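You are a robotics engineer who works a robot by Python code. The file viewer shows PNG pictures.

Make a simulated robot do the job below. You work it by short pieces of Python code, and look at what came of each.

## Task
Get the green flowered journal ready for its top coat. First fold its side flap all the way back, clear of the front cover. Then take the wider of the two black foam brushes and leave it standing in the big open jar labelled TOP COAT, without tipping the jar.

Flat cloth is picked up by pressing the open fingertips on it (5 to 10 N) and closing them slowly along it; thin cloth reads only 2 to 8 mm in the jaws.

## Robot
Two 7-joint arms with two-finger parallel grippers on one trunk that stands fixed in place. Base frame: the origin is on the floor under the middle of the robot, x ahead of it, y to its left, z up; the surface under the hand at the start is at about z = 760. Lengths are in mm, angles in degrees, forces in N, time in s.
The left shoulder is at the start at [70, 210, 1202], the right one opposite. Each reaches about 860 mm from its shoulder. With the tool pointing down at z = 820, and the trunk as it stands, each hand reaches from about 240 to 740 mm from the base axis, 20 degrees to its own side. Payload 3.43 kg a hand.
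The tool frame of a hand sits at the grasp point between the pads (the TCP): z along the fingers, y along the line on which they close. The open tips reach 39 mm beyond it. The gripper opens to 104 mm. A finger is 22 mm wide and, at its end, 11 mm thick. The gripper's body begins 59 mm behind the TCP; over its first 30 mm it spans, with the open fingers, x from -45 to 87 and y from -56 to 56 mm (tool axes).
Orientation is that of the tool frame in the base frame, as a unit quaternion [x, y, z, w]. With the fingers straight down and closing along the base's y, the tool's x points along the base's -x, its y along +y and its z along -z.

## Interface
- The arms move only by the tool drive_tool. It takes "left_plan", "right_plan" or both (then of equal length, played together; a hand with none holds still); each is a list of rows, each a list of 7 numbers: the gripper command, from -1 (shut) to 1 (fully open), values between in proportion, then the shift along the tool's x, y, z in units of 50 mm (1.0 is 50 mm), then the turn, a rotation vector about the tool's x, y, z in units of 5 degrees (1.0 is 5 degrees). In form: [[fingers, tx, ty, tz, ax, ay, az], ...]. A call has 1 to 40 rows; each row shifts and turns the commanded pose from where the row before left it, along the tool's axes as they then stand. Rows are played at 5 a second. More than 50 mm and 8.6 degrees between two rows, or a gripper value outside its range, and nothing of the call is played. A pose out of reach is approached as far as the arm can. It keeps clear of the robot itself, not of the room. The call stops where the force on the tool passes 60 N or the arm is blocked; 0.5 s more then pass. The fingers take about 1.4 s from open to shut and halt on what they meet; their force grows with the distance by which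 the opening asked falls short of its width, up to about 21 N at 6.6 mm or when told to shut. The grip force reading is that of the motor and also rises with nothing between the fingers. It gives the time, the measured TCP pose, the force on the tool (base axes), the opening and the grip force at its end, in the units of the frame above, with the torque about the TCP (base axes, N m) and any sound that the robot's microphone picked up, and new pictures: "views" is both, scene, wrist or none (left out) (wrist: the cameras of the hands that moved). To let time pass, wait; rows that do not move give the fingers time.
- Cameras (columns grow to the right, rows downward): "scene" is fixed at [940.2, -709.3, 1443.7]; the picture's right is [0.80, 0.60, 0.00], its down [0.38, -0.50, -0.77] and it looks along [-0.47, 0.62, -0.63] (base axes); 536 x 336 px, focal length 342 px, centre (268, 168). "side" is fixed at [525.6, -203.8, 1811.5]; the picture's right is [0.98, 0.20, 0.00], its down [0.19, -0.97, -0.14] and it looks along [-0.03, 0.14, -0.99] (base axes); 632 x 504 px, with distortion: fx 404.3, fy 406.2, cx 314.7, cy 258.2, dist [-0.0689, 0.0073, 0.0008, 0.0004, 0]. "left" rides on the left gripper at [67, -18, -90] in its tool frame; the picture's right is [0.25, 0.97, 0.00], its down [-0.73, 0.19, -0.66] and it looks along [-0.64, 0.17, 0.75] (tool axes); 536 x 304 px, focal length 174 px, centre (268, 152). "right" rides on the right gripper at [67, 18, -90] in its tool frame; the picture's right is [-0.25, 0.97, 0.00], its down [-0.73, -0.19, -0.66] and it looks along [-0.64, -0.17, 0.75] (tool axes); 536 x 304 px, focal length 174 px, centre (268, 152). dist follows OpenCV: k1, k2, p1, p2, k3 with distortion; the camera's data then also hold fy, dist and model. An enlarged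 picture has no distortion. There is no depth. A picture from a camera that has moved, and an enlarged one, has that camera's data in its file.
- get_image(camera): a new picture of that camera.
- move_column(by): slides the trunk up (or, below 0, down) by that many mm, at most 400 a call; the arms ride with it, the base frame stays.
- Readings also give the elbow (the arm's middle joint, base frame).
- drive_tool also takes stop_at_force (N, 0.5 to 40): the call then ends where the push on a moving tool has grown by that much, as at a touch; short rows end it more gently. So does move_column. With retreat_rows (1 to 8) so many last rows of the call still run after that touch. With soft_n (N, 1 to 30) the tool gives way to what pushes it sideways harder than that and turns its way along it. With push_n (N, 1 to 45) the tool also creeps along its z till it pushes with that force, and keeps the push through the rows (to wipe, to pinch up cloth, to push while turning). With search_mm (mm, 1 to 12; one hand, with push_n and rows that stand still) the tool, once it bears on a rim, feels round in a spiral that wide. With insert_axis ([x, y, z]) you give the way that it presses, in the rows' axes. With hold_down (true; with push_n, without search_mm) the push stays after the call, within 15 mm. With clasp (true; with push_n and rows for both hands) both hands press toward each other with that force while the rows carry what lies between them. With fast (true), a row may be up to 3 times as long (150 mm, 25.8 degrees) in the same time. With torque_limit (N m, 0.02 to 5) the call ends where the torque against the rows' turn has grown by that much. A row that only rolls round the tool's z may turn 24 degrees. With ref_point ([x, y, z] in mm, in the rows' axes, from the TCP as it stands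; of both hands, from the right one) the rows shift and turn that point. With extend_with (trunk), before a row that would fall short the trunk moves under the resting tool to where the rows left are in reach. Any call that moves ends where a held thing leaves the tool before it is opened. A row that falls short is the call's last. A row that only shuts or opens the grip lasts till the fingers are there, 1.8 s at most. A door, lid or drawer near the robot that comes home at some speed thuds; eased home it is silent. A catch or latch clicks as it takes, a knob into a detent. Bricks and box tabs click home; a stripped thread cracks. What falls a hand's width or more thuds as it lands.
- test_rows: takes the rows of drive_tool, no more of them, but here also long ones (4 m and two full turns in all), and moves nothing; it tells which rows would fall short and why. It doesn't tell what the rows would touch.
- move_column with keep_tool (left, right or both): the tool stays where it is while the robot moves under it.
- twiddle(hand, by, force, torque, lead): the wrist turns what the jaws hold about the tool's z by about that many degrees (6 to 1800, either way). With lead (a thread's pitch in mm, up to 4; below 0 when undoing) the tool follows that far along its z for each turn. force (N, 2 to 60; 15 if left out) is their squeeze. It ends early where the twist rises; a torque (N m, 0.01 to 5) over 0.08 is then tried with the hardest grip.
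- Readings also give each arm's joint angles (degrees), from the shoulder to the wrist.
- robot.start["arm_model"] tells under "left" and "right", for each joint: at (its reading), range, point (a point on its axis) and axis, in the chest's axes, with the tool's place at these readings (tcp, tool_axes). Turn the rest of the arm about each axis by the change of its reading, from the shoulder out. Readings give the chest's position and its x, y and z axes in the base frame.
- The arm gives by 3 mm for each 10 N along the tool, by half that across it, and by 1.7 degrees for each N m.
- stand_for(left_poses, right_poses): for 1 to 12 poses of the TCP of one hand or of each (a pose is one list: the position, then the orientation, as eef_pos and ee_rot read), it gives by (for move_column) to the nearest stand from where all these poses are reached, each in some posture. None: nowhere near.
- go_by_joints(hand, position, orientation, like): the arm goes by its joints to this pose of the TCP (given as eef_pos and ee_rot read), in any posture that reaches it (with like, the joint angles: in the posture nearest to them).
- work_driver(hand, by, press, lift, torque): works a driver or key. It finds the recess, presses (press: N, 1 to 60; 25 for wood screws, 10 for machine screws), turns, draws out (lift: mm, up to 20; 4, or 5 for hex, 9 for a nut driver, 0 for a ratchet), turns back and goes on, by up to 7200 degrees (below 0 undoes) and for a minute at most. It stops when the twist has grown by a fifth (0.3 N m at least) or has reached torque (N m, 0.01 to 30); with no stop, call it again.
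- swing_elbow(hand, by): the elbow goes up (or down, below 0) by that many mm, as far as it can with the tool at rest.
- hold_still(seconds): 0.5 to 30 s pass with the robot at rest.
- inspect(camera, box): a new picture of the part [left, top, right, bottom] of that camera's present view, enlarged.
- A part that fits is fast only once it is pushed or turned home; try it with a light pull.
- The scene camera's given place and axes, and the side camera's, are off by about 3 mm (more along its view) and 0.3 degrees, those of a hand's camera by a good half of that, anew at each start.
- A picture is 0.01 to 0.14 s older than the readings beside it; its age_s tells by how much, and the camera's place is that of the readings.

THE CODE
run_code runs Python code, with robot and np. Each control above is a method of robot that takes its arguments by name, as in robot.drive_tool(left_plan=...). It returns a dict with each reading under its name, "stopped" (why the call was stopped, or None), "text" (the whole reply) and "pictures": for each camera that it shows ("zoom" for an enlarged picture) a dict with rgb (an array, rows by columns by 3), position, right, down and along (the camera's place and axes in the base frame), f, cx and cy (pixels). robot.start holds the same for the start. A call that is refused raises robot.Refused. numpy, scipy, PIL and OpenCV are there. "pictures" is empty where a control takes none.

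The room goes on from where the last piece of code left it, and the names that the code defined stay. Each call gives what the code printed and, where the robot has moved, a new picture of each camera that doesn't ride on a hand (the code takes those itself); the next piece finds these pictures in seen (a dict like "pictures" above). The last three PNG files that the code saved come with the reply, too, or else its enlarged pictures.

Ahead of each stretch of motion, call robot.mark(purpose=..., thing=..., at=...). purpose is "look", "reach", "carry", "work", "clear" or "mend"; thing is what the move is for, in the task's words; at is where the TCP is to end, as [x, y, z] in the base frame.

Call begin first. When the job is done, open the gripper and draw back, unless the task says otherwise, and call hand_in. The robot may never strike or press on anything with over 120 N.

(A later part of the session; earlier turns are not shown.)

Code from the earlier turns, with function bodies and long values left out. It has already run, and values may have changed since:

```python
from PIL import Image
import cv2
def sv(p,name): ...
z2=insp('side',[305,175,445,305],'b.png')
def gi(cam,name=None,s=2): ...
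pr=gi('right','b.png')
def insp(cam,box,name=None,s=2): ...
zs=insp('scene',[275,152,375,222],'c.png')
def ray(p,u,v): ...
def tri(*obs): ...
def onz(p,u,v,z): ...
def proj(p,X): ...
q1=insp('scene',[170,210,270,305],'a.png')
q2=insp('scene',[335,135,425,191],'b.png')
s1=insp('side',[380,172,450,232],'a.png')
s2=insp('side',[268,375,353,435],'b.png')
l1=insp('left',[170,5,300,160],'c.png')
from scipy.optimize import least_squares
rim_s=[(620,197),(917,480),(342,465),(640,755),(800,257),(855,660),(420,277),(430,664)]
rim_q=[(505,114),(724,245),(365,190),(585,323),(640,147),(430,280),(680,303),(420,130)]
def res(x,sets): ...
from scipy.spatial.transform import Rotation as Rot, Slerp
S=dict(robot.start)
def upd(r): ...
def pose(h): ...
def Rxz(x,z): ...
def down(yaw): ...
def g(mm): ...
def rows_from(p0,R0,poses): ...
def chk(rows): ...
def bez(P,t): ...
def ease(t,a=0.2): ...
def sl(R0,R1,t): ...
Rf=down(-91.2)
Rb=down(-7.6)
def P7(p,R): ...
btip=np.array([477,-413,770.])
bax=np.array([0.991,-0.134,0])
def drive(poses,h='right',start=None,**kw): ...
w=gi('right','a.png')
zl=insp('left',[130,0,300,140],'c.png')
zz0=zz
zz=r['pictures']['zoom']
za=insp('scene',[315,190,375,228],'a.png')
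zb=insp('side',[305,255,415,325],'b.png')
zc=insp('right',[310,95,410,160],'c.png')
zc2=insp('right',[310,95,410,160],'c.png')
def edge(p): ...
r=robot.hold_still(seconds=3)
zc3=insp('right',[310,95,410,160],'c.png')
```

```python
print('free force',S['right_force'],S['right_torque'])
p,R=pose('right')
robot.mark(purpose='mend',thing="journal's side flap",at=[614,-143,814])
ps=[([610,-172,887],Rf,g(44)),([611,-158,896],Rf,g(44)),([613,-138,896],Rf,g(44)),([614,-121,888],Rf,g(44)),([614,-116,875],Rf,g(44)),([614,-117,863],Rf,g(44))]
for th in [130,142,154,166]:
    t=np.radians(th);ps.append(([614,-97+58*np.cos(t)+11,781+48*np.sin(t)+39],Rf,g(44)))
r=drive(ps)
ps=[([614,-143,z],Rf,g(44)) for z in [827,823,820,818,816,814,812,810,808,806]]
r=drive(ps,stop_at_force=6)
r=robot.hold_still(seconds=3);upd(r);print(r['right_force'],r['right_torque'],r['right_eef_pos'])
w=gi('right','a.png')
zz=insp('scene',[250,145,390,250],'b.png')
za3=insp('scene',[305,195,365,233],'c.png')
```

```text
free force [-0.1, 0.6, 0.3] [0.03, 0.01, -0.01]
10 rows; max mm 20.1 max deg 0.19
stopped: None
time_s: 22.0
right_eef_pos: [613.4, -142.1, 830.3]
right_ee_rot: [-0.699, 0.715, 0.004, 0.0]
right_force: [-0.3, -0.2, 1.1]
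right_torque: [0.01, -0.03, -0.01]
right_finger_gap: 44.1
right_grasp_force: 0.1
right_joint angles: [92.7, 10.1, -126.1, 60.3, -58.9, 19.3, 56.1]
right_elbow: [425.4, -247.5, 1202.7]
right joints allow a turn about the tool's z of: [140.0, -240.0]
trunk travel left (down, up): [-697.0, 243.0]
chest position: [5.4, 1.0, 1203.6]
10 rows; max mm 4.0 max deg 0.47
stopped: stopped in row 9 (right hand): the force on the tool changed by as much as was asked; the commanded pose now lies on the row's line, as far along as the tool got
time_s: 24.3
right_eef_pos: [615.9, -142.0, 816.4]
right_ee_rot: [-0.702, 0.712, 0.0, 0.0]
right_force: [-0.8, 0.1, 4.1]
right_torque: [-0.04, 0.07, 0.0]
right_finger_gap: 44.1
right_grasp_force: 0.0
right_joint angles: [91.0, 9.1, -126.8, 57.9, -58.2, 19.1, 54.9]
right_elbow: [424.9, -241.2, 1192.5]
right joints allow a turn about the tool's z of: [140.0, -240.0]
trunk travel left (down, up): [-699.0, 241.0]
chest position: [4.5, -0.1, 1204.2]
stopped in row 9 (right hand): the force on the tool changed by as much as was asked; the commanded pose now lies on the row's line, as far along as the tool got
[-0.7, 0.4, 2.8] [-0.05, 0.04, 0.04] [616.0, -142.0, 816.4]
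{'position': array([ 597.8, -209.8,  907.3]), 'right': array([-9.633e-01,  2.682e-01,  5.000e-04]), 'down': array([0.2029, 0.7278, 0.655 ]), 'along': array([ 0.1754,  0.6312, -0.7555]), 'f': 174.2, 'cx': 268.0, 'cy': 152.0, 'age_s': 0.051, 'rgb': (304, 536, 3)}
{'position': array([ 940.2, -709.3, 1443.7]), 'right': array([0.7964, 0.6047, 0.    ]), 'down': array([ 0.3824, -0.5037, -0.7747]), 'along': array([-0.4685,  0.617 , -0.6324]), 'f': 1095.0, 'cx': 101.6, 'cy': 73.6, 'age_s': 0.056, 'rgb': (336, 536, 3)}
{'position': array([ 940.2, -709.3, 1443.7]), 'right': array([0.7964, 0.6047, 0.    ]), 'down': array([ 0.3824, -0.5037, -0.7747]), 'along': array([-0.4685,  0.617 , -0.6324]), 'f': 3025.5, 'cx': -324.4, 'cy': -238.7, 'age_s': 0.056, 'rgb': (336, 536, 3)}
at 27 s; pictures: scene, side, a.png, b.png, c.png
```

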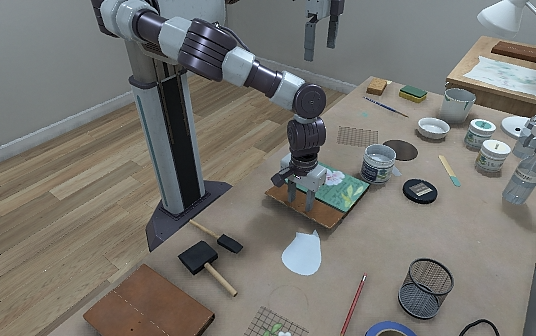

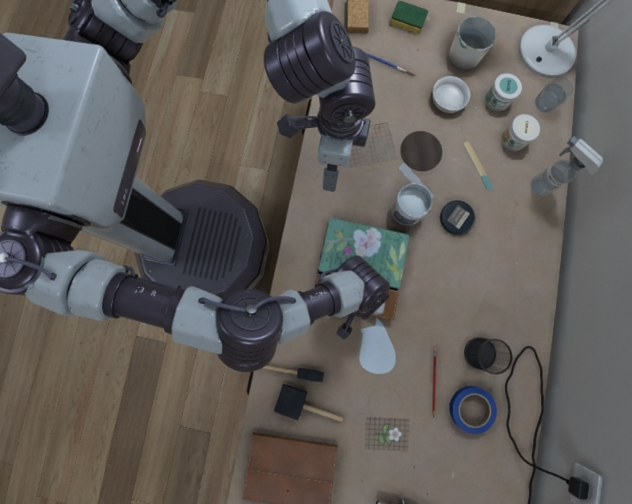

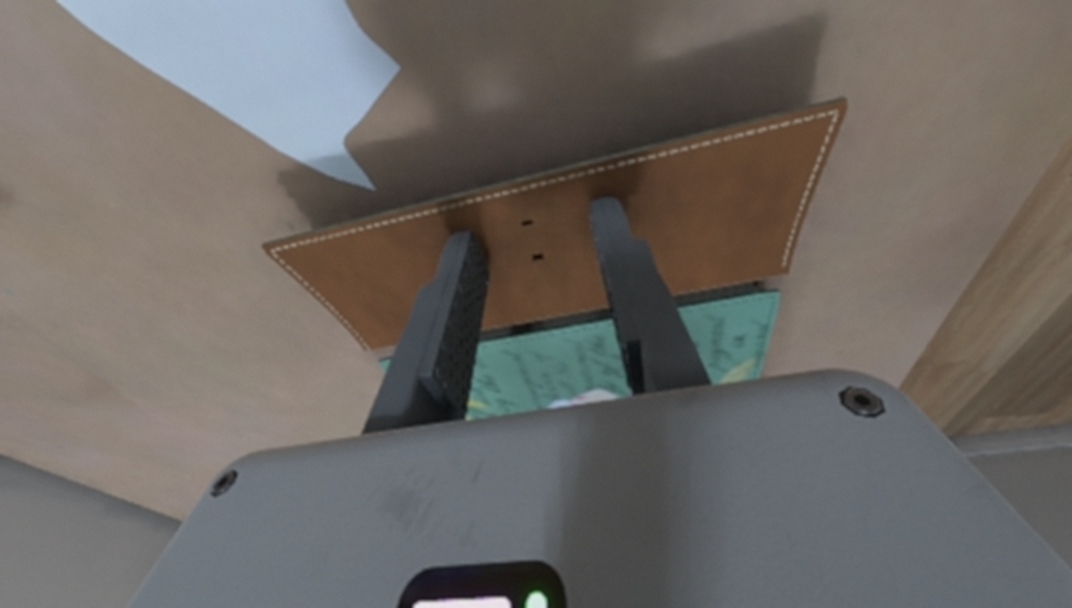

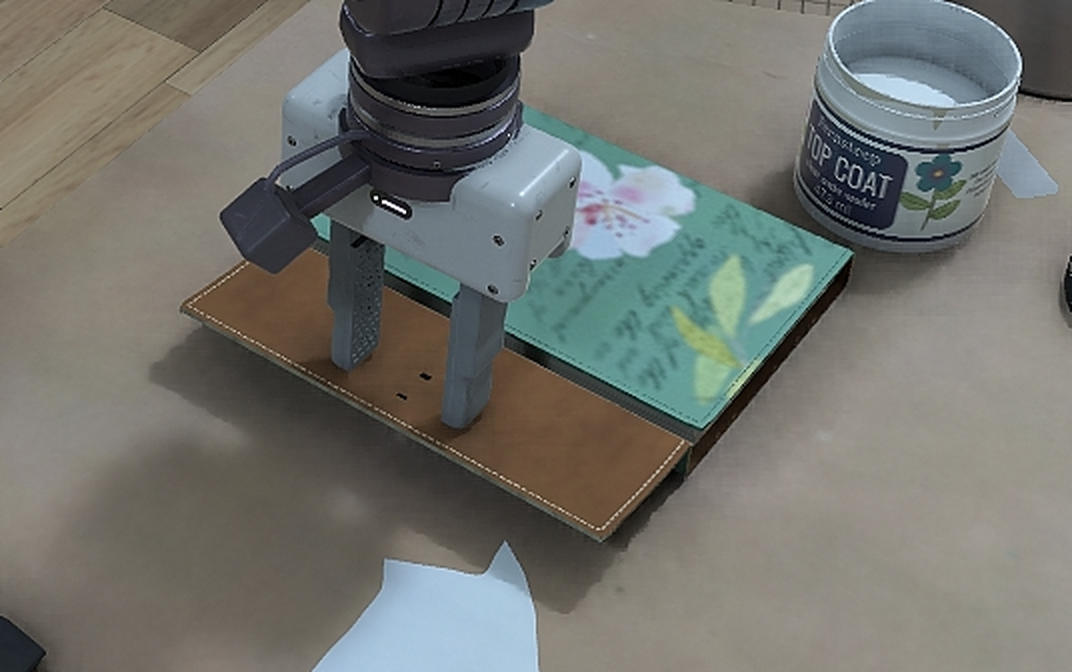

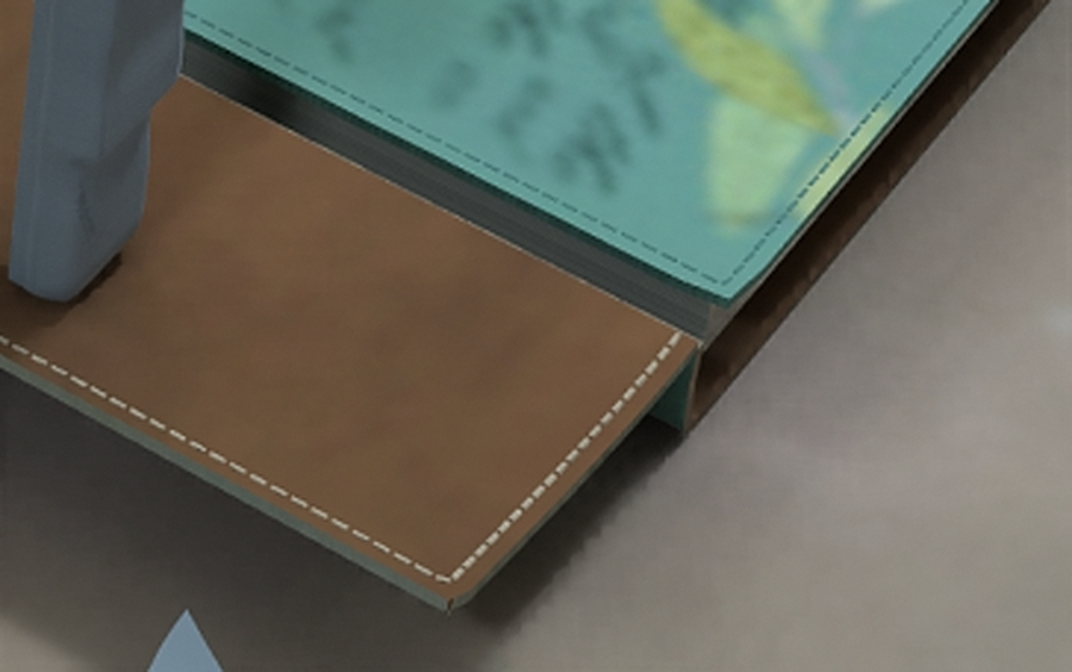

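```python
r=robot.hold_still(seconds=5);upd(r);print(r['right_force'],r['right_torque'],r['right_eef_pos'])
robot.mark(purpose='clear',thing="journal's side flap",at=[614,-138,892])
ps=[([615,y,z],Rf,g(44)) for y,z in [(-142,818),(-142,821),(-142,825),(-142,830),(-141,835),(-140,840),(-139,845),(-137,850),(-135,855),(-133,860),(-132,866),(-132,873),(-134,882),(-138,892)]]
r=drive(ps)
w=gi('right','a.png')
zz=insp('scene',[250,145,390,250],'b.png')
za4=insp('scene',[315,190,375,228],'c.png')
```

```text
[0.2, 0.4, 3.0] [-0.01, 0.06, 0.01] [616.0, -142.0, 816.4]
14 rows; max mm 10.8 max deg 0.39
stopped: None
time_s: 35.5
right_eef_pos: [613.4, -138.4, 892.4]
right_ee_rot: [-0.699, 0.715, -0.001, 0.004]
right_force: [0.0, -1.0, -0.4]
right_torque: [0.03, 0.01, -0.03]
right_finger_gap: 44.1
right_grasp_force: 0.2
right_joint angles: [99.1, 12.1, -122.3, 66.1, -64.6, 19.6, 57.4]
right_elbow: [420.0, -259.6, 1244.3]
right joints allow a turn about the tool's z of: [130.0, -240.0]
trunk travel left (down, up): [-699.0, 241.0]
chest position: [6.1, -0.3, 1204.0]
{'position': array([ 592.2, -206. ,  980.2]), 'right': array([-0.9612,  0.2759, -0.0058]), 'down': array([0.2035, 0.7228, 0.6604]), 'along': array([ 0.1865,  0.6335, -0.7508]), 'f': 174.2, 'cx': 268.0, 'cy': 152.0, 'age_s': 0.047, 'rgb': (304, 536, 3)}
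{'position': array([ 940.2, -709.3, 1443.7]), 'right': array([0.7964, 0.6047, 0.    ]), 'down': array([ 0.3824, -0.5037, -0.7747]), 'along': array([-0.4685,  0.617 , -0.6324]), 'f': 1095.0, 'cx': 101.6, 'cy': 73.6, 'age_s': 0.051, 'rgb': (336, 536, 3)}
{'position': array([ 940.2, -709.3, 1443.7]), 'right': array([0.7964, 0.6047, 0.    ]), 'down': array([ 0.3824, -0.5037, -0.7747]), 'along': array([-0.4685,  0.617 , -0.6324]), 'f': 3025.5, 'cx': -412.8, 'cy': -194.5, 'age_s': 0.051, 'rgb': (336, 536, 3)}
at 36 s; pictures: scene, side, a.png, b.png, c.png
```

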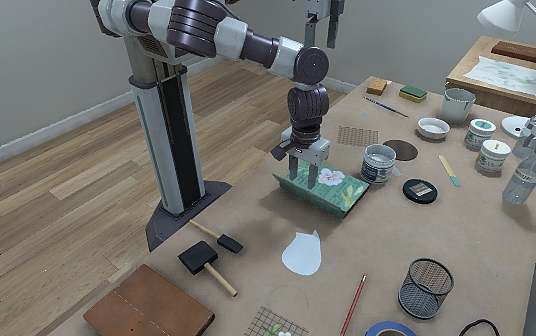

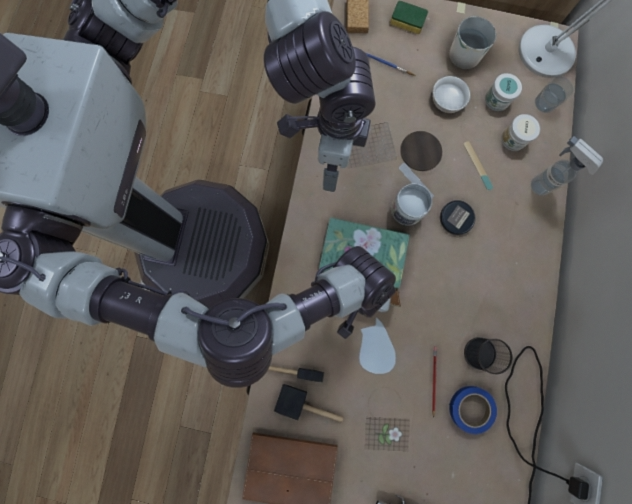

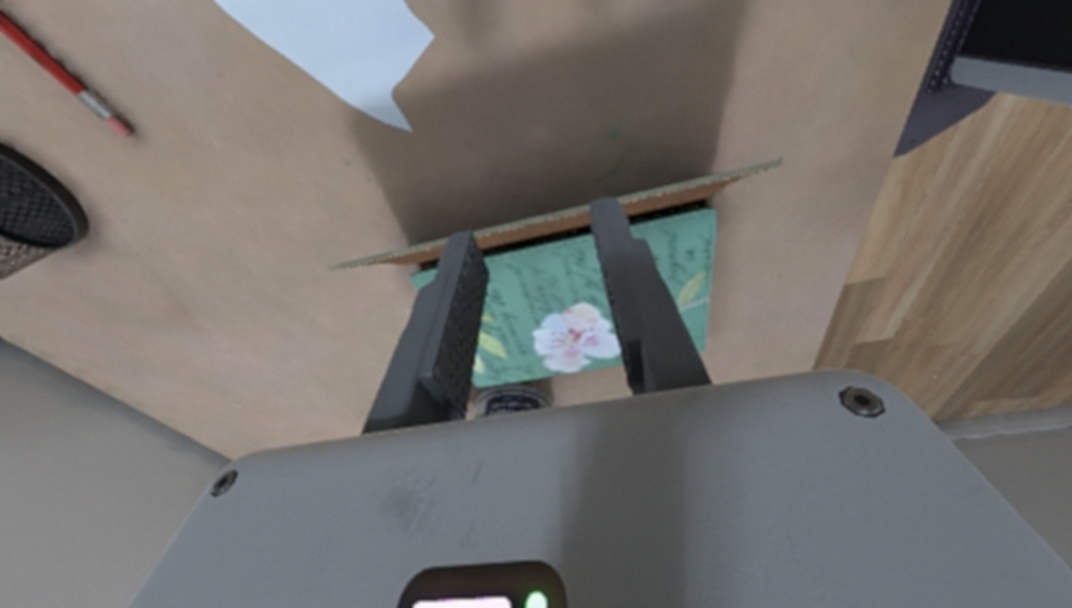

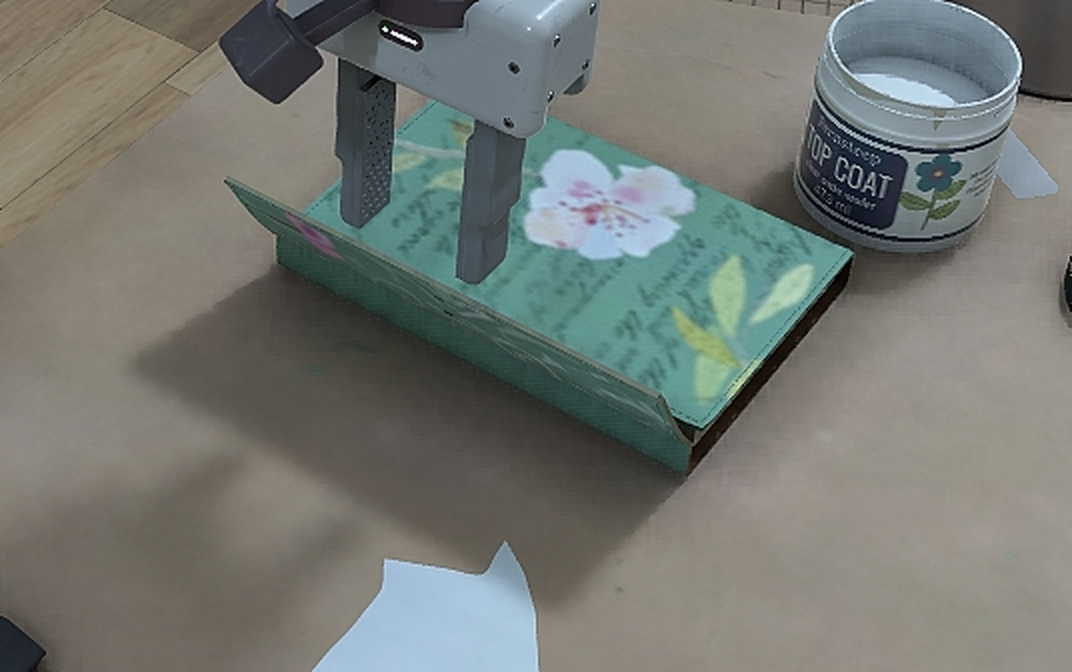

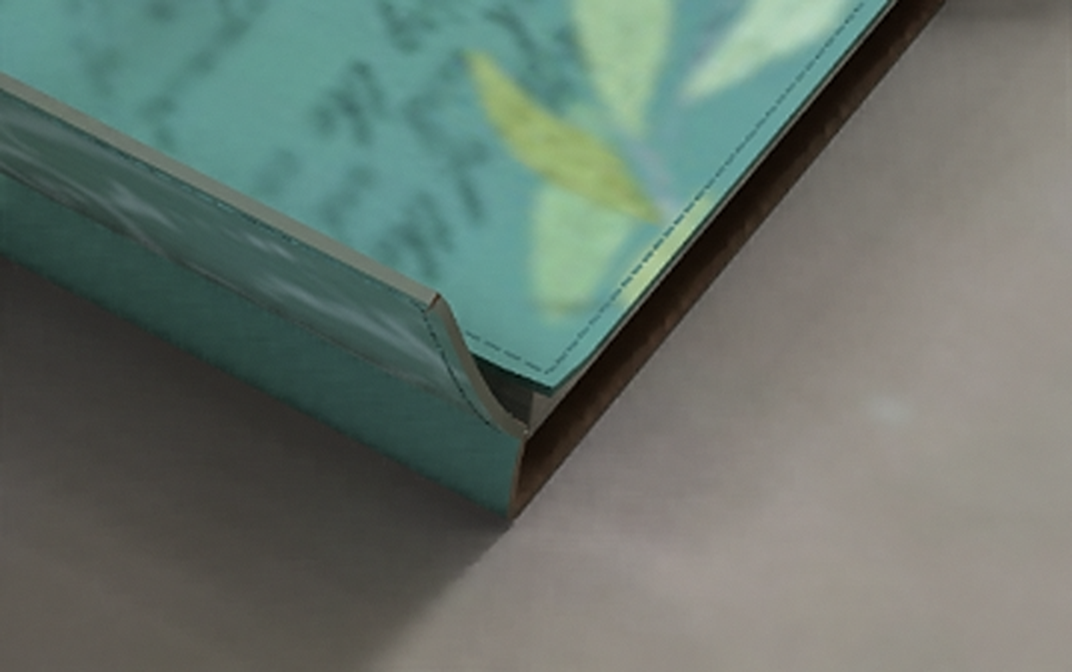

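```python
wprev=w
p,R=pose('right')
G=btip+bax*123
pre=np.array([G[0],G[1],842])
robot.mark(purpose='reach',thing='wider black foam brush',at=[float(G[0]),float(G[1]),801])
N=14
ps=[(bez([p,[610,-230,925],[G[0],G[1],915],pre],ease(i/N)),sl(R,Rb,ease(i/13,0.15)),g(44)) for i in range(1,N+1)]
rows=rows_from(p,R,ps+[(pre-[0,0,45],Rb,0)]);chk(rows[:-1]);t=robot.test_rows(right_plan=rows)['text'];print(t)
if t.startswith('every'):
    r=drive(ps)
    w=gi('right','a.png')
    qb=insp('scene',[160,205,280,310],'b.png')
    wb=insp('right',[180,60,360,200],'c.png')
```

```text
14 rows; max mm 34.7 max deg 7.57
every row is in reach
14 rows; max mm 34.7 max deg 7.57
stopped: None
time_s: 39.6
right_eef_pos: [597.4, -430.1, 843.6]
right_ee_rot: [0.998, -0.068, 0.0, 0.002]
right_force: [-0.1, 0.0, -0.1]
right_torque: [0.0, 0.03, -0.01]
right_finger_gap: 44.1
right_grasp_force: 0.0
right_joint angles: [91.7, 35.8, -125.1, 48.5, -63.8, 22.6, -64.7]
right_elbow: [370.0, -394.3, 1195.0]
right joints allow a turn about the tool's z of: [260.0, -120.0]
trunk travel left (down, up): [-699.0, 241.0]
chest position: [5.1, -1.6, 1202.3]
{'position': array([ 660.7, -455.9,  932.4]), 'right': array([-0.3794, -0.9252,  0.0042]), 'down': array([-0.6971,  0.2889,  0.6563]), 'along': array([-0.6084,  0.2461, -0.7545]), 'f': 174.2, 'cx': 268.0, 'cy': 152.0, 'age_s': 0.026, 'rgb': (304, 536, 3)}
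{'position': array([ 940.2, -709.3, 1443.7]), 'right': array([0.7964, 0.6047, 0.    ]), 'down': array([ 0.3824, -0.5037, -0.7747]), 'along': array([-0.4685,  0.617 , -0.6324]), 'f': 1095.0, 'cx': 421.6, 'cy': -118.4, 'age_s': 0.031, 'rgb': (336, 536, 3)}
{'position': array([ 660.7, -455.9,  932.4]), 'right': array([-0.3794, -0.9252,  0.0042]), 'down': array([-0.6971,  0.2889,  0.6563]), 'along': array([-0.6084,  0.2461, -0.7545]), 'f': 378.2, 'cx': 263.7, 'cy': 199.8, 'age_s': 0.026, 'rgb': (304, 536, 3)}
at 40 s; pictures: scene, side, a.png, b.png, c.png
```

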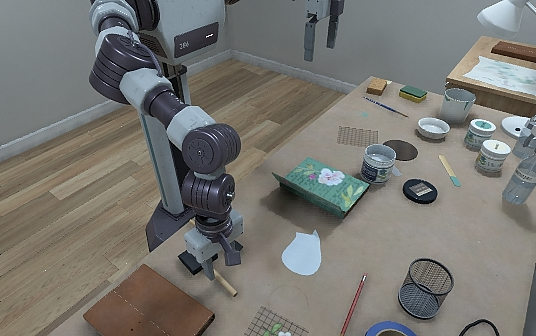

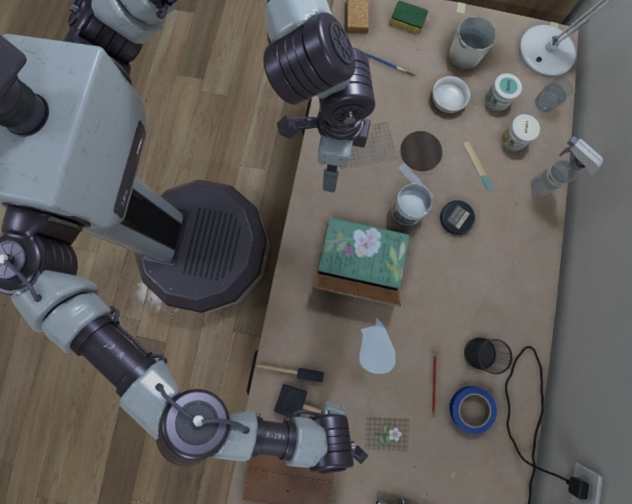

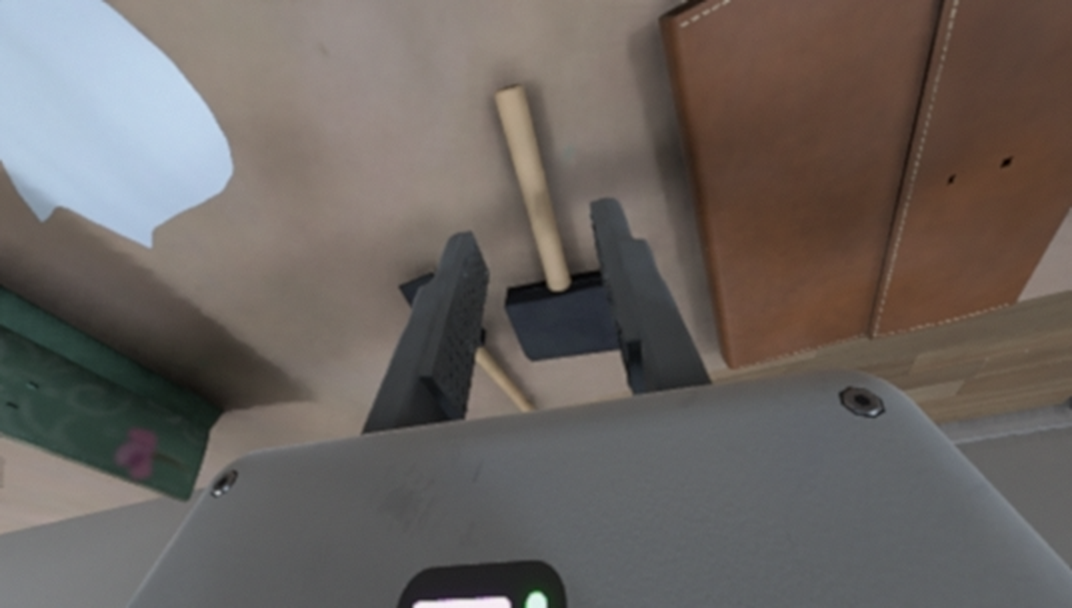

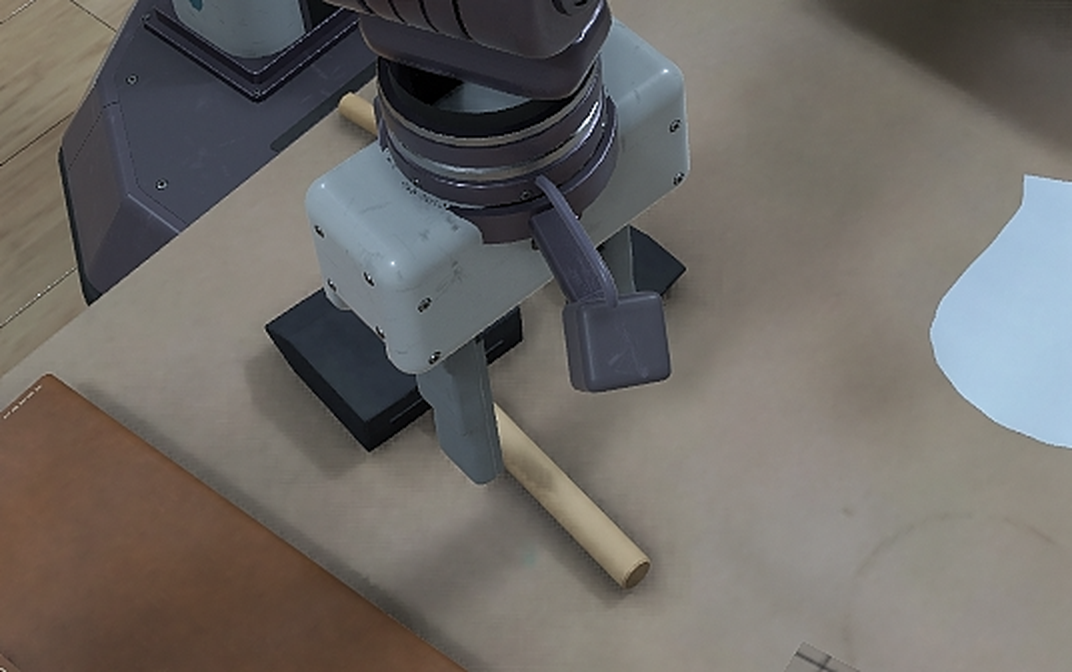

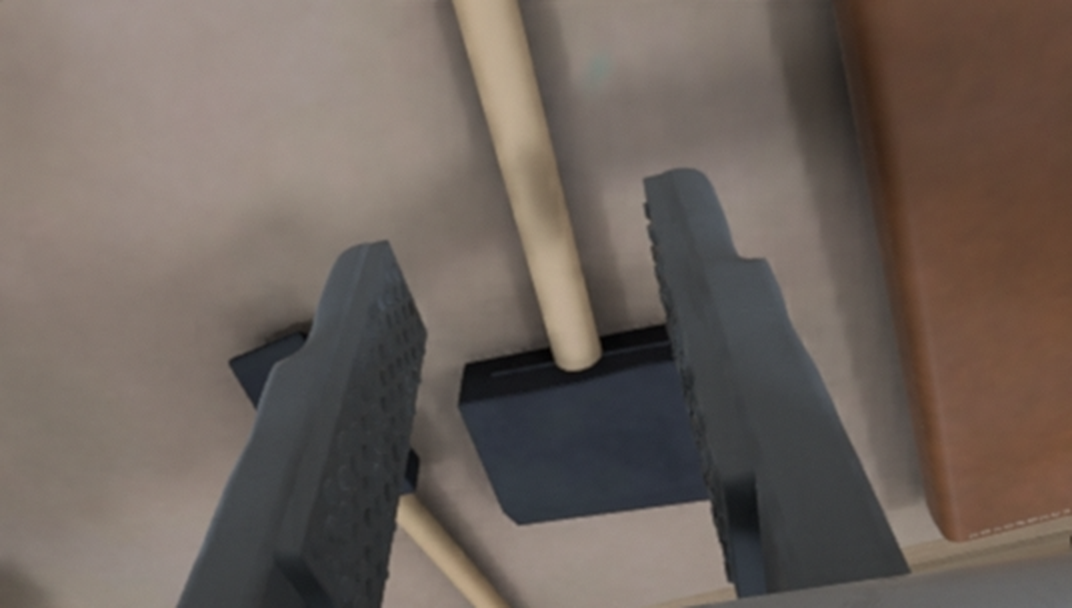

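```python
sp=insp('side',[305,210,425,335],'a.png')
wh=insp('right',[215,30,305,90],'b.png')
cp=insp('scene',[265,148,385,245],'c.png')
```

```text
{'position': array([ 525.6, -203.8, 1811.5]), 'right': array([0.9807, 0.1953, 0.    ]), 'down': array([ 0.1932, -0.9704, -0.1448]), 'along': array([-0.0283,  0.1421, -0.9895]), 'f': 1627.6, 'cx': 111.9, 'cy': 194.3, 'age_s': 0.021, 'rgb': (504, 632, 3)}
{'position': array([ 660.7, -455.9,  932.4]), 'right': array([-0.3794, -0.9252,  0.0042]), 'down': array([-0.6971,  0.2889,  0.6563]), 'along': array([-0.6084,  0.2461, -0.7545]), 'f': 882.4, 'cx': 308.5, 'cy': 618.1, 'age_s': 0.026, 'rgb': (304, 536, 3)}
{'position': array([ 940.2, -709.3, 1443.7]), 'right': array([0.7964, 0.6047, 0.    ]), 'down': array([ 0.3824, -0.5037, -0.7747]), 'along': array([-0.4685,  0.617 , -0.6324]), 'f': 1185.3, 'cx': 70.6, 'cy': 69.3, 'age_s': 0.031, 'rgb': (336, 536, 3)}
at 40 s; pictures: a.png, b.png, c.png
```

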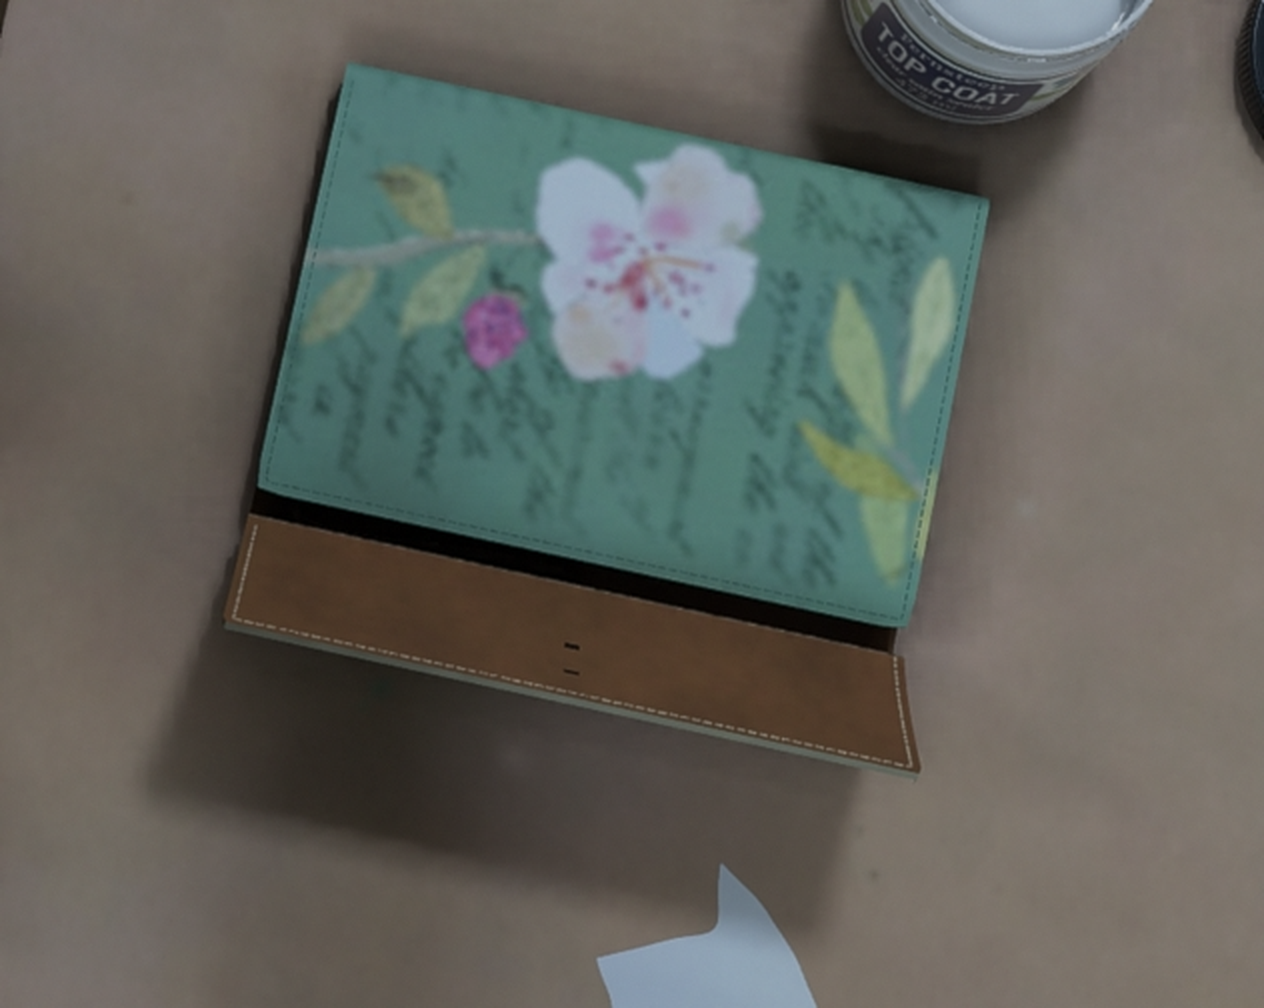

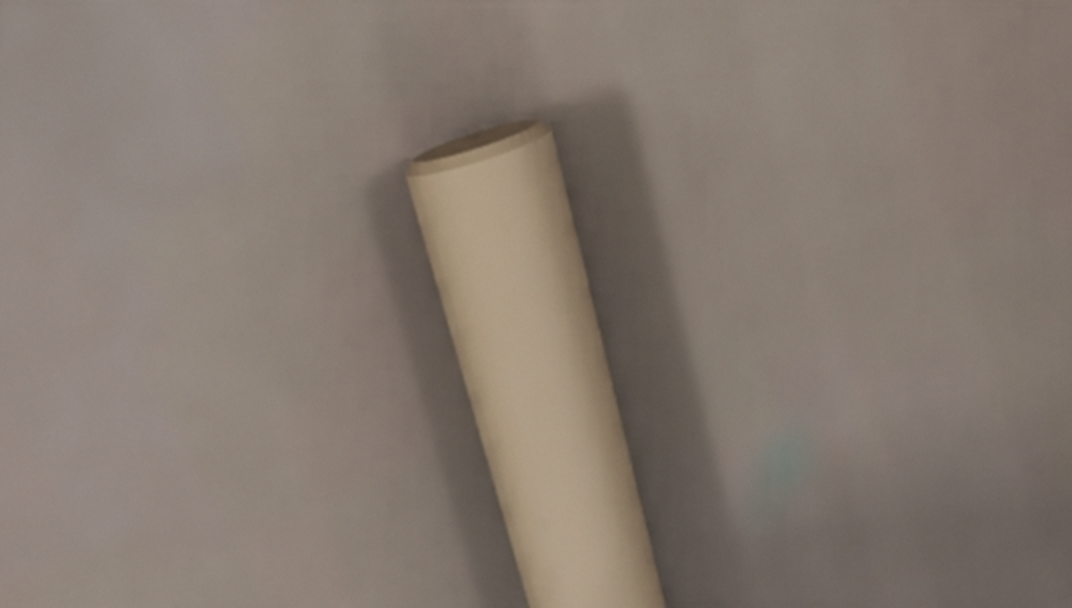

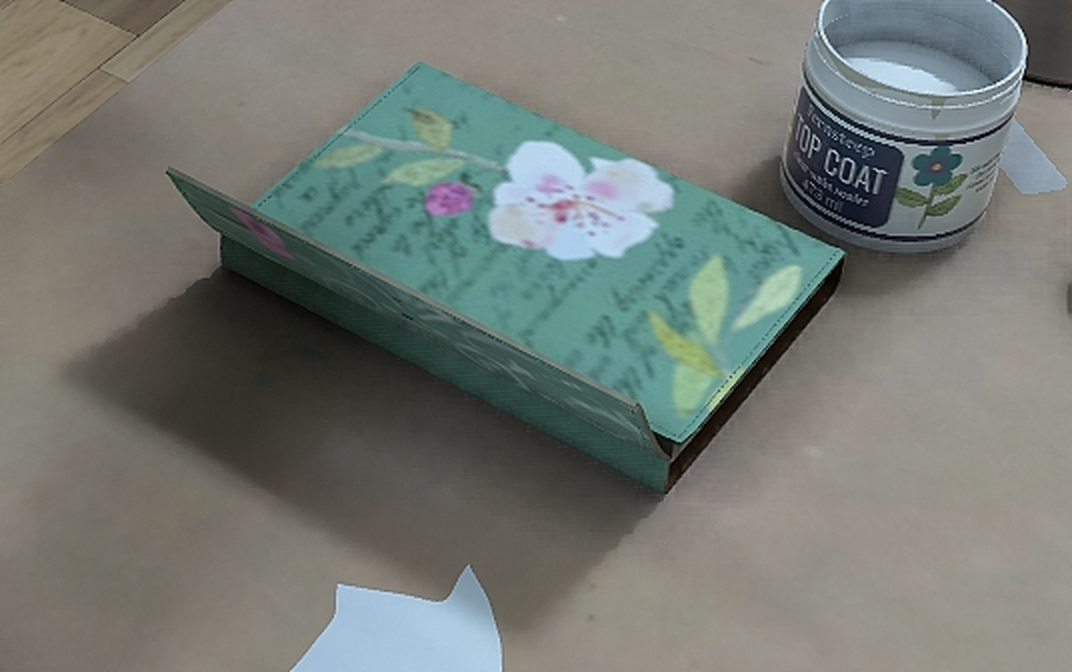

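```python
def hc(pos,r_,d_,a_): return dict(position=np.array(pos),right=np.array(r_),down=np.array(d_),along=np.array(a_),f=174.2,cx=268.,cy=152.)
cA=hc([594.6,-96.1,939.],[-0.9633,0.2685,0.0021],[0.2035,0.7251,0.6579],[0.1752,0.6342,-0.7531])
cB=hc([593.9,-182.2,950.8],[-.9614,.2754,-.0005],[0.2077,0.7261,0.6555],[0.1808,0.6301,-0.7551])
cC=hc([594.8,-213.2,906.1],[-.962,.2731,-.0007],[0.2061,0.7277,0.6542],[0.1791,0.6292,-0.7563])
cD=hc([589.5,-242.3,963.2],[-0.9616,0.2746,-0.0011],[0.2066,0.7257,0.6564],[0.181,0.6309,-0.7544])
cE=wprev;cF=w
OBS={
'ptip':[('r',cB,372,101),('r',cC,377,198),('r',cD,427,203),('r',cE,412,132),('r',cF,152,248),('c',cp,469,564),('s',sp,722,863),('l',l1,238,313),('r',pr,620,230)],
'p2':[('r',cC,402,79),('r',cD,452,124),('r',cE,435,36),('r',cF,44,222),('c',cp,338,584),('s',sp,597,959),('l',l1,169,247),('r',pr,595,216)],
'farL':[('r',cA,737,287),('r',cB,721,361),('r',cE,706,348),('c',cp,420,62),('s',sp,348,64),('l',l1,614,141),('r',pr,809,67)],
'farR':[('c',cp,845,253),('s',sp,990,200),('l',l1,552,453)],
'nearL':[('r',cB,741,197),('r',cC,777,295),('r',cD,716,272),('r',cE,716,209),('s',sp,258,487)],
'nearR':[('r',cB,380,279),('r',cE,412,275),('s',sp,908,627),('c',cp,680,443)],
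'tipL':[('r',cA,863,119),('c',zs,194,68),('s',z2,216,616),('l',l1,386,96)],
'tipR':[('r',cA,232,273),('c',zs,827,362),('s',z2,874,758)],
'hend':[('r',wh,477,141),('c',q1,649,599),('s',s2,1107,720)],
'backA':[('r',wb,459,405),('c',q1,518,306),('s',s2,582,319)],
'backAlow':[('r',wb,465,364),('c',q1,521,339),('s',s2,581,302)],
'hroot':[('r',wb,577,356),('c',q1,438,386),('s',s2,528,518)],
'tipA':[('c',q1,407,214),('s',s2,228,186)],
'tipB':[('c',q1,237,327),('s',s2,89,594)],
'backB':[('c',q1,347,431),('s',s2,448,730)],
}
def corr(p,e):
    M=np.c_[p['right'],p['down'],p['along']];q=dict(p)
    q['position']=np.array(p['position'])+M@e[:3];M2=M@Rot.from_rotvec(np.radians(e[3:])).as_matrix()
    q['right'],q['down'],q['along']=M2.T;return q
def ba(OBS):
    names=list(OBS);X0=[tri(*[(p,u/2,v/2) for c,p,u,v in OBS[n]])[0] for n in names]
    cams='csrl'
    def fun(x):
        E={c:x[6*i:6*i+6] for i,c in enumerate(cams)};r=[]
        for c in cams: r+=list(E[c]/(np.array([2,2,4,.2,.2,.2]) if c in 'cs' else np.array([1.1,1.1,2,.12,.12,.12])))
        for i,n in enumerate(names):
            X=x[24+3*i:27+3*i]
            for c,p,u,v in OBS[n]:
                q=corr(p,E[c]);dist=(X-q['position'])@q['along']
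                sig=np.hypot(0.7,(0.5 if c in 'rl' else 0.3)*p['f']/dist)
                r+=list((proj(q,X)-[u/2,v/2])/sig)
        return np.array(r)
    f=least_squares(fun,np.r_[np.zeros(24),np.ravel(X0)],loss='soft_l1')
    E={c:f.x[6*i:6*i+6] for i,c in enumerate(cams)}
    return E,{n:f.x[24+3*i:27+3*i].round(1) for i,n in enumerate(names)},f
E,PT,f=ba(OBS)
print({k:v.round(2) for k,v in E.items()},np.std(f.fun))
for k,v in PT.items(): print(k,v)
f=least_squares(res,[720,100,850,42],args=([(corr(s1,E['s']),rim_s),(corr(q2,E['c']),rim_q)],));print(f.x,np.round(f.fun,1))
# fingertip corners in tool frame
p,R=pose('right')
for (u,v),yy in [((387,241),-22),((427,333),-22),((644,179),22)]:
    o,d=ray(corr(wb,E['r']),u/2,v/2);o=R.inv().apply(o-p);d=R.inv().apply(d);print((o+d*(yy-o[1])/d[1]).round(1),(o+d*(39-o[2])/d[2]).round(1))
```

```text
{'c': array([-0.68,  0.1 ,  2.17, -0.09, -0.15,  0.09]), 's': array([ 0.45, -0.1 ,  3.78,  0.02, -0.03,  0.03]), 'r': array([-0.32, -0.17, -3.28,  0.08, -0.05, -0.06]), 'l': array([-0.39,  0.09,  0.22, -0.04,  0.  , -0.02])} 7.882216119624255
ptip [ 680.9 -171.6  759.4]
p2 [ 647.4 -208.9  759.2]
farL [514.4  57.3 777.9]
farR [726.   53.5 777.5]
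nearL [513.1 -83.9 780.5]
nearR [722.2 -87.8 779.9]
tipL [513.4 -50.1 835.1]
tipR [723.5 -54.8 836.1]
hend [ 642.  -435.8  765.4]
backA [ 542.5 -387.2  777.9]
backAlow [ 542.1 -387.7  759.8]
hroot [ 540.  -421.8  770.3]
tipA [ 479.8 -378.9  770. ]
tipB [ 470.6 -447.5  772.6]
backB [ 533.7 -455.5  779.3]
[713.8082397  126.72994796 842.60393382  42.53808071] [ 0.  -0.3  0.3  0.3 -0.1  0.2  0.3 -0.2  0.3  0.2 -0.1  0.1 -0.  -0.2
 -0.2 -0.6]
[ 12.  -22.   24.7] [  5.  -26.9  39. ]
[ -8.4 -22.   25.1] [-17.6 -26.7  39. ]
[16.9 22.  14.9] [ 5.2 23.  39. ]
at 40 s; pictures: none, as the robot has not moved
```

```python
for n in OBS:
    print(n,[(c,(proj(corr(p_,E[c]),PT[n])-[u/2,v/2]).round(1).tolist()) for c,p_,u,v in OBS[n]])
qf=insp('scene',[185,255,240,290])
def overlay(pic,c,lines,name,s=2):
    im=cv2.resize(np.asarray(pic['rgb']).astype(np.uint8),None,fx=s,fy=s,interpolation=cv2.INTER_CUBIC)
    q=corr(pic,E[c])
    for L,col in lines:
        a=np.array([proj(q,X)*s for X in L]);cv2.polylines(im,[np.round(a*16).astype(np.int32)],True,col,1,cv2.LINE_AA,4)
    Image.fromarray(im).save(name)
p,R=pose('right')
overlay(qf,'c',[([p+R.apply([x,y,z]) for x,y in [(-11,22),(11,22),(11,33),(-11,33)]],col) for z,col in [(39,(255,0,0)),(29,(0,255,0))]],'a.png')
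```

```text
ptip [('r', [0.1, -0.1]), ('r', [0.3, -0.2]), ('r', [0.5, 0.1]), ('r', [-0.0, -0.0]), ('r', [-54.1, -13.2]), ('c', [-0.4, -0.2]), ('s', [-0.1, 0.5]), ('l', [0.3, -0.1]), ('r', [-0.0, -0.5])]
p2 [('r', [-0.1, -0.1]), ('r', [-0.2, 0.2]), ('r', [-0.4, 0.4]), ('r', [54.1, 12.8]), ('c', [-0.2, -0.1]), ('s', [0.2, 0.3]), ('l', [0.3, 0.3]), ('r', [-0.7, -0.1])]
farL [('r', [-1.1, -0.3]), ('r', [-0.3, 0.3]), ('r', [-0.5, 1.6]), ('c', [-0.4, 0.0]), ('s', [-0.5, -0.1]), ('l', [-0.6, 0.3]), ('r', [0.2, -0.8])]
farR [('c', [0.3, 0.1]), ('s', [-0.6, -0.1]), ('l', [-0.2, 0.5])]
nearL [('r', [-0.1, -1.4]), ('r', [0.4, -0.2]), ('r', [0.2, 0.5]), ('r', [-0.1, -0.3]), ('s', [0.5, -0.4])]
nearR [('r', [-0.4, -0.8]), ('r', [-0.4, 0.7]), ('s', [-0.8, -0.2]), ('c', [0.3, 0.0])]
tipL [('r', [0.4, 0.2]), ('c', [0.2, 0.4]), ('s', [1.0, -0.2]), ('l', [-0.1, -1.1])]
tipR [('r', [0.4, 0.3]), ('c', [-0.1, 0.0]), ('s', [0.2, 0.5])]
hend [('r', [-0.7, 0.2]), ('c', [-0.3, 0.2]), ('s', [0.1, 0.2])]
backA [('r', [-0.0, -0.4]), ('c', [0.0, -0.3]), ('s', [-0.2, 0.2])]
backAlow [('r', [0.1, 0.0]), ('c', [0.2, -0.0]), ('s', [-0.1, 0.1])]
hroot [('r', [0.8, 0.0]), ('c', [1.4, -0.1]), ('s', [-0.4, -0.1])]
tipA [('c', [-0.4, 0.0]), ('s', [0.4, -0.1])]
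tipB [('c', [-0.4, -0.1]), ('s', [0.1, -0.1])]
backB [('c', [0.1, 0.0]), ('s', [-0.1, 0.2])]
{'position': array([ 940.2, -709.3, 1443.7]), 'right': array([0.7964, 0.6047, 0.    ]), 'down': array([ 0.3824, -0.5037, -0.7747]), 'along': array([-0.4685,  0.617 , -0.6324]), 'f': 3284.9, 'cx': 800.8, 'cy': -835.2, 'age_s': 0.031, 'rgb': (336, 536, 3)}
at 40 s; pictures: a.png
```

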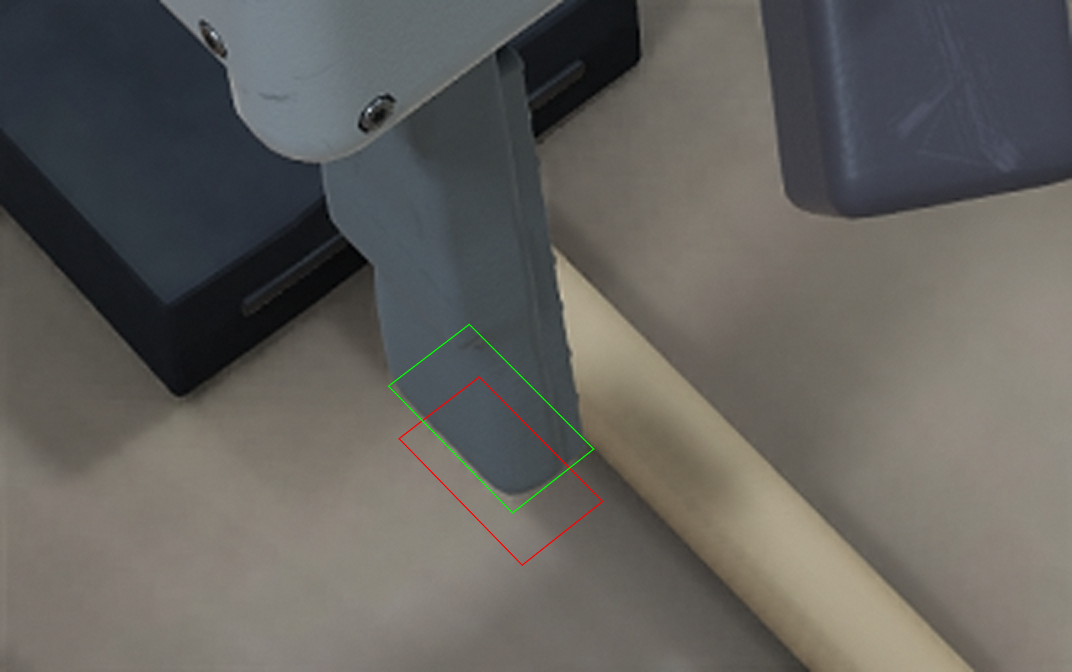

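```python
OBS['ptip'][4]=('r',cF,44,222);OBS['p2'][3]=('r',cF,152,248)
E,PT,f=ba(OBS);print({k:v.round(2) for k,v in E.items()},np.std(f.fun));print(PT)
f=least_squares(res,[720,100,850,42],args=([(corr(s1,E['s']),rim_s),(corr(q2,E['c']),rim_q)],));print(f.x);JAR=f.x[:3].copy()
Rb=down(-7.8)
robot.mark(purpose='reach',thing='wider black foam brush',at=[598,-429.8,798])
ps=[([598,-429.8,z],Rb,g(32)) for z in [835,825,815,808,804,801.5,799.5,798,796.5,795]]
r=drive(ps,stop_at_force=3)
w=gi('right','a.png')
qf=insp('scene',[185,255,245,300],'b.png')
```

```text
{'c': array([-0.7 ,  0.12,  2.03, -0.09, -0.15,  0.09]), 's': array([ 0.42, -0.1 ,  3.64,  0.02, -0.03,  0.03]), 'r': array([-0.28, -0.18, -3.28,  0.08, -0.04, -0.05]), 'l': array([-0.36,  0.08,  0.16, -0.04,  0.  , -0.02])} 0.505350501624591
{'ptip': array([ 681. , -171.6,  759.3]), 'p2': array([ 647.2, -208.9,  759.1]), 'farL': array([514.3,  57.4, 777.9]), 'farR': array([726. ,  53.5, 777.5]), 'nearL': array([513. , -83.9, 780.5]), 'nearR': array([722.2, -87.8, 779.8]), 'tipL': array([513.3, -50.1, 835.1]), 'tipR': array([723.4, -54.8, 836.1]), 'hend': array([ 642. , -435.8,  765.3]), 'backA': array([ 542.5, -387.2,  777.8]), 'backAlow': array([ 542. , -387.7,  759.7]), 'hroot': array([ 540. , -421.9,  770.3]), 'tipA': array([ 479.7, -378.9,  769.9]), 'tipB': array([ 470.6, -447.5,  772.5]), 'backB': array([ 533.6, -455.5,  779.2])}
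[713.77542155 126.78122106 842.58875635  42.54574499]
10 rows; max mm 10.0 max deg 0.23
stopped: None
time_s: 42.7
right_eef_pos: [598.7, -430.5, 792.8]
right_ee_rot: [0.998, -0.068, -0.001, 0.002]
right_force: [0.3, 0.3, -0.4]
right_torque: [0.01, 0.01, 0.01]
right_finger_gap: 32.0
right_grasp_force: 0.0
right_joint angles: [84.6, 32.4, -126.2, 40.5, -58.8, 25.0, -65.6]
right_elbow: [381.4, -379.5, 1157.3]
right joints allow a turn about the tool's z of: [260.0, -120.0]
trunk travel left (down, up): [-699.0, 241.0]
chest position: [5.3, -1.5, 1202.3]
{'position': array([ 663.6, -455.6,  882.1]), 'right': array([-0.3776, -0.926 ,  0.0021]), 'down': array([-0.6974,  0.2858,  0.6573]), 'along': array([-0.6092,  0.2467, -0.7537]), 'f': 174.2, 'cx': 268.0, 'cy': 152.0, 'age_s': 0.053, 'rgb': (304, 536, 3)}
{'position': array([ 940.2, -709.3, 1443.7]), 'right': array([0.7964, 0.6047, 0.    ]), 'down': array([ 0.3824, -0.5037, -0.7747]), 'along': array([-0.4685,  0.617 , -0.6324]), 'f': 2554.9, 'cx': 663.7, 'cy': -649.6, 'age_s': 0.024, 'rgb': (336, 536, 3)}
at 43 s; pictures: scene, side, a.png, b.png
```

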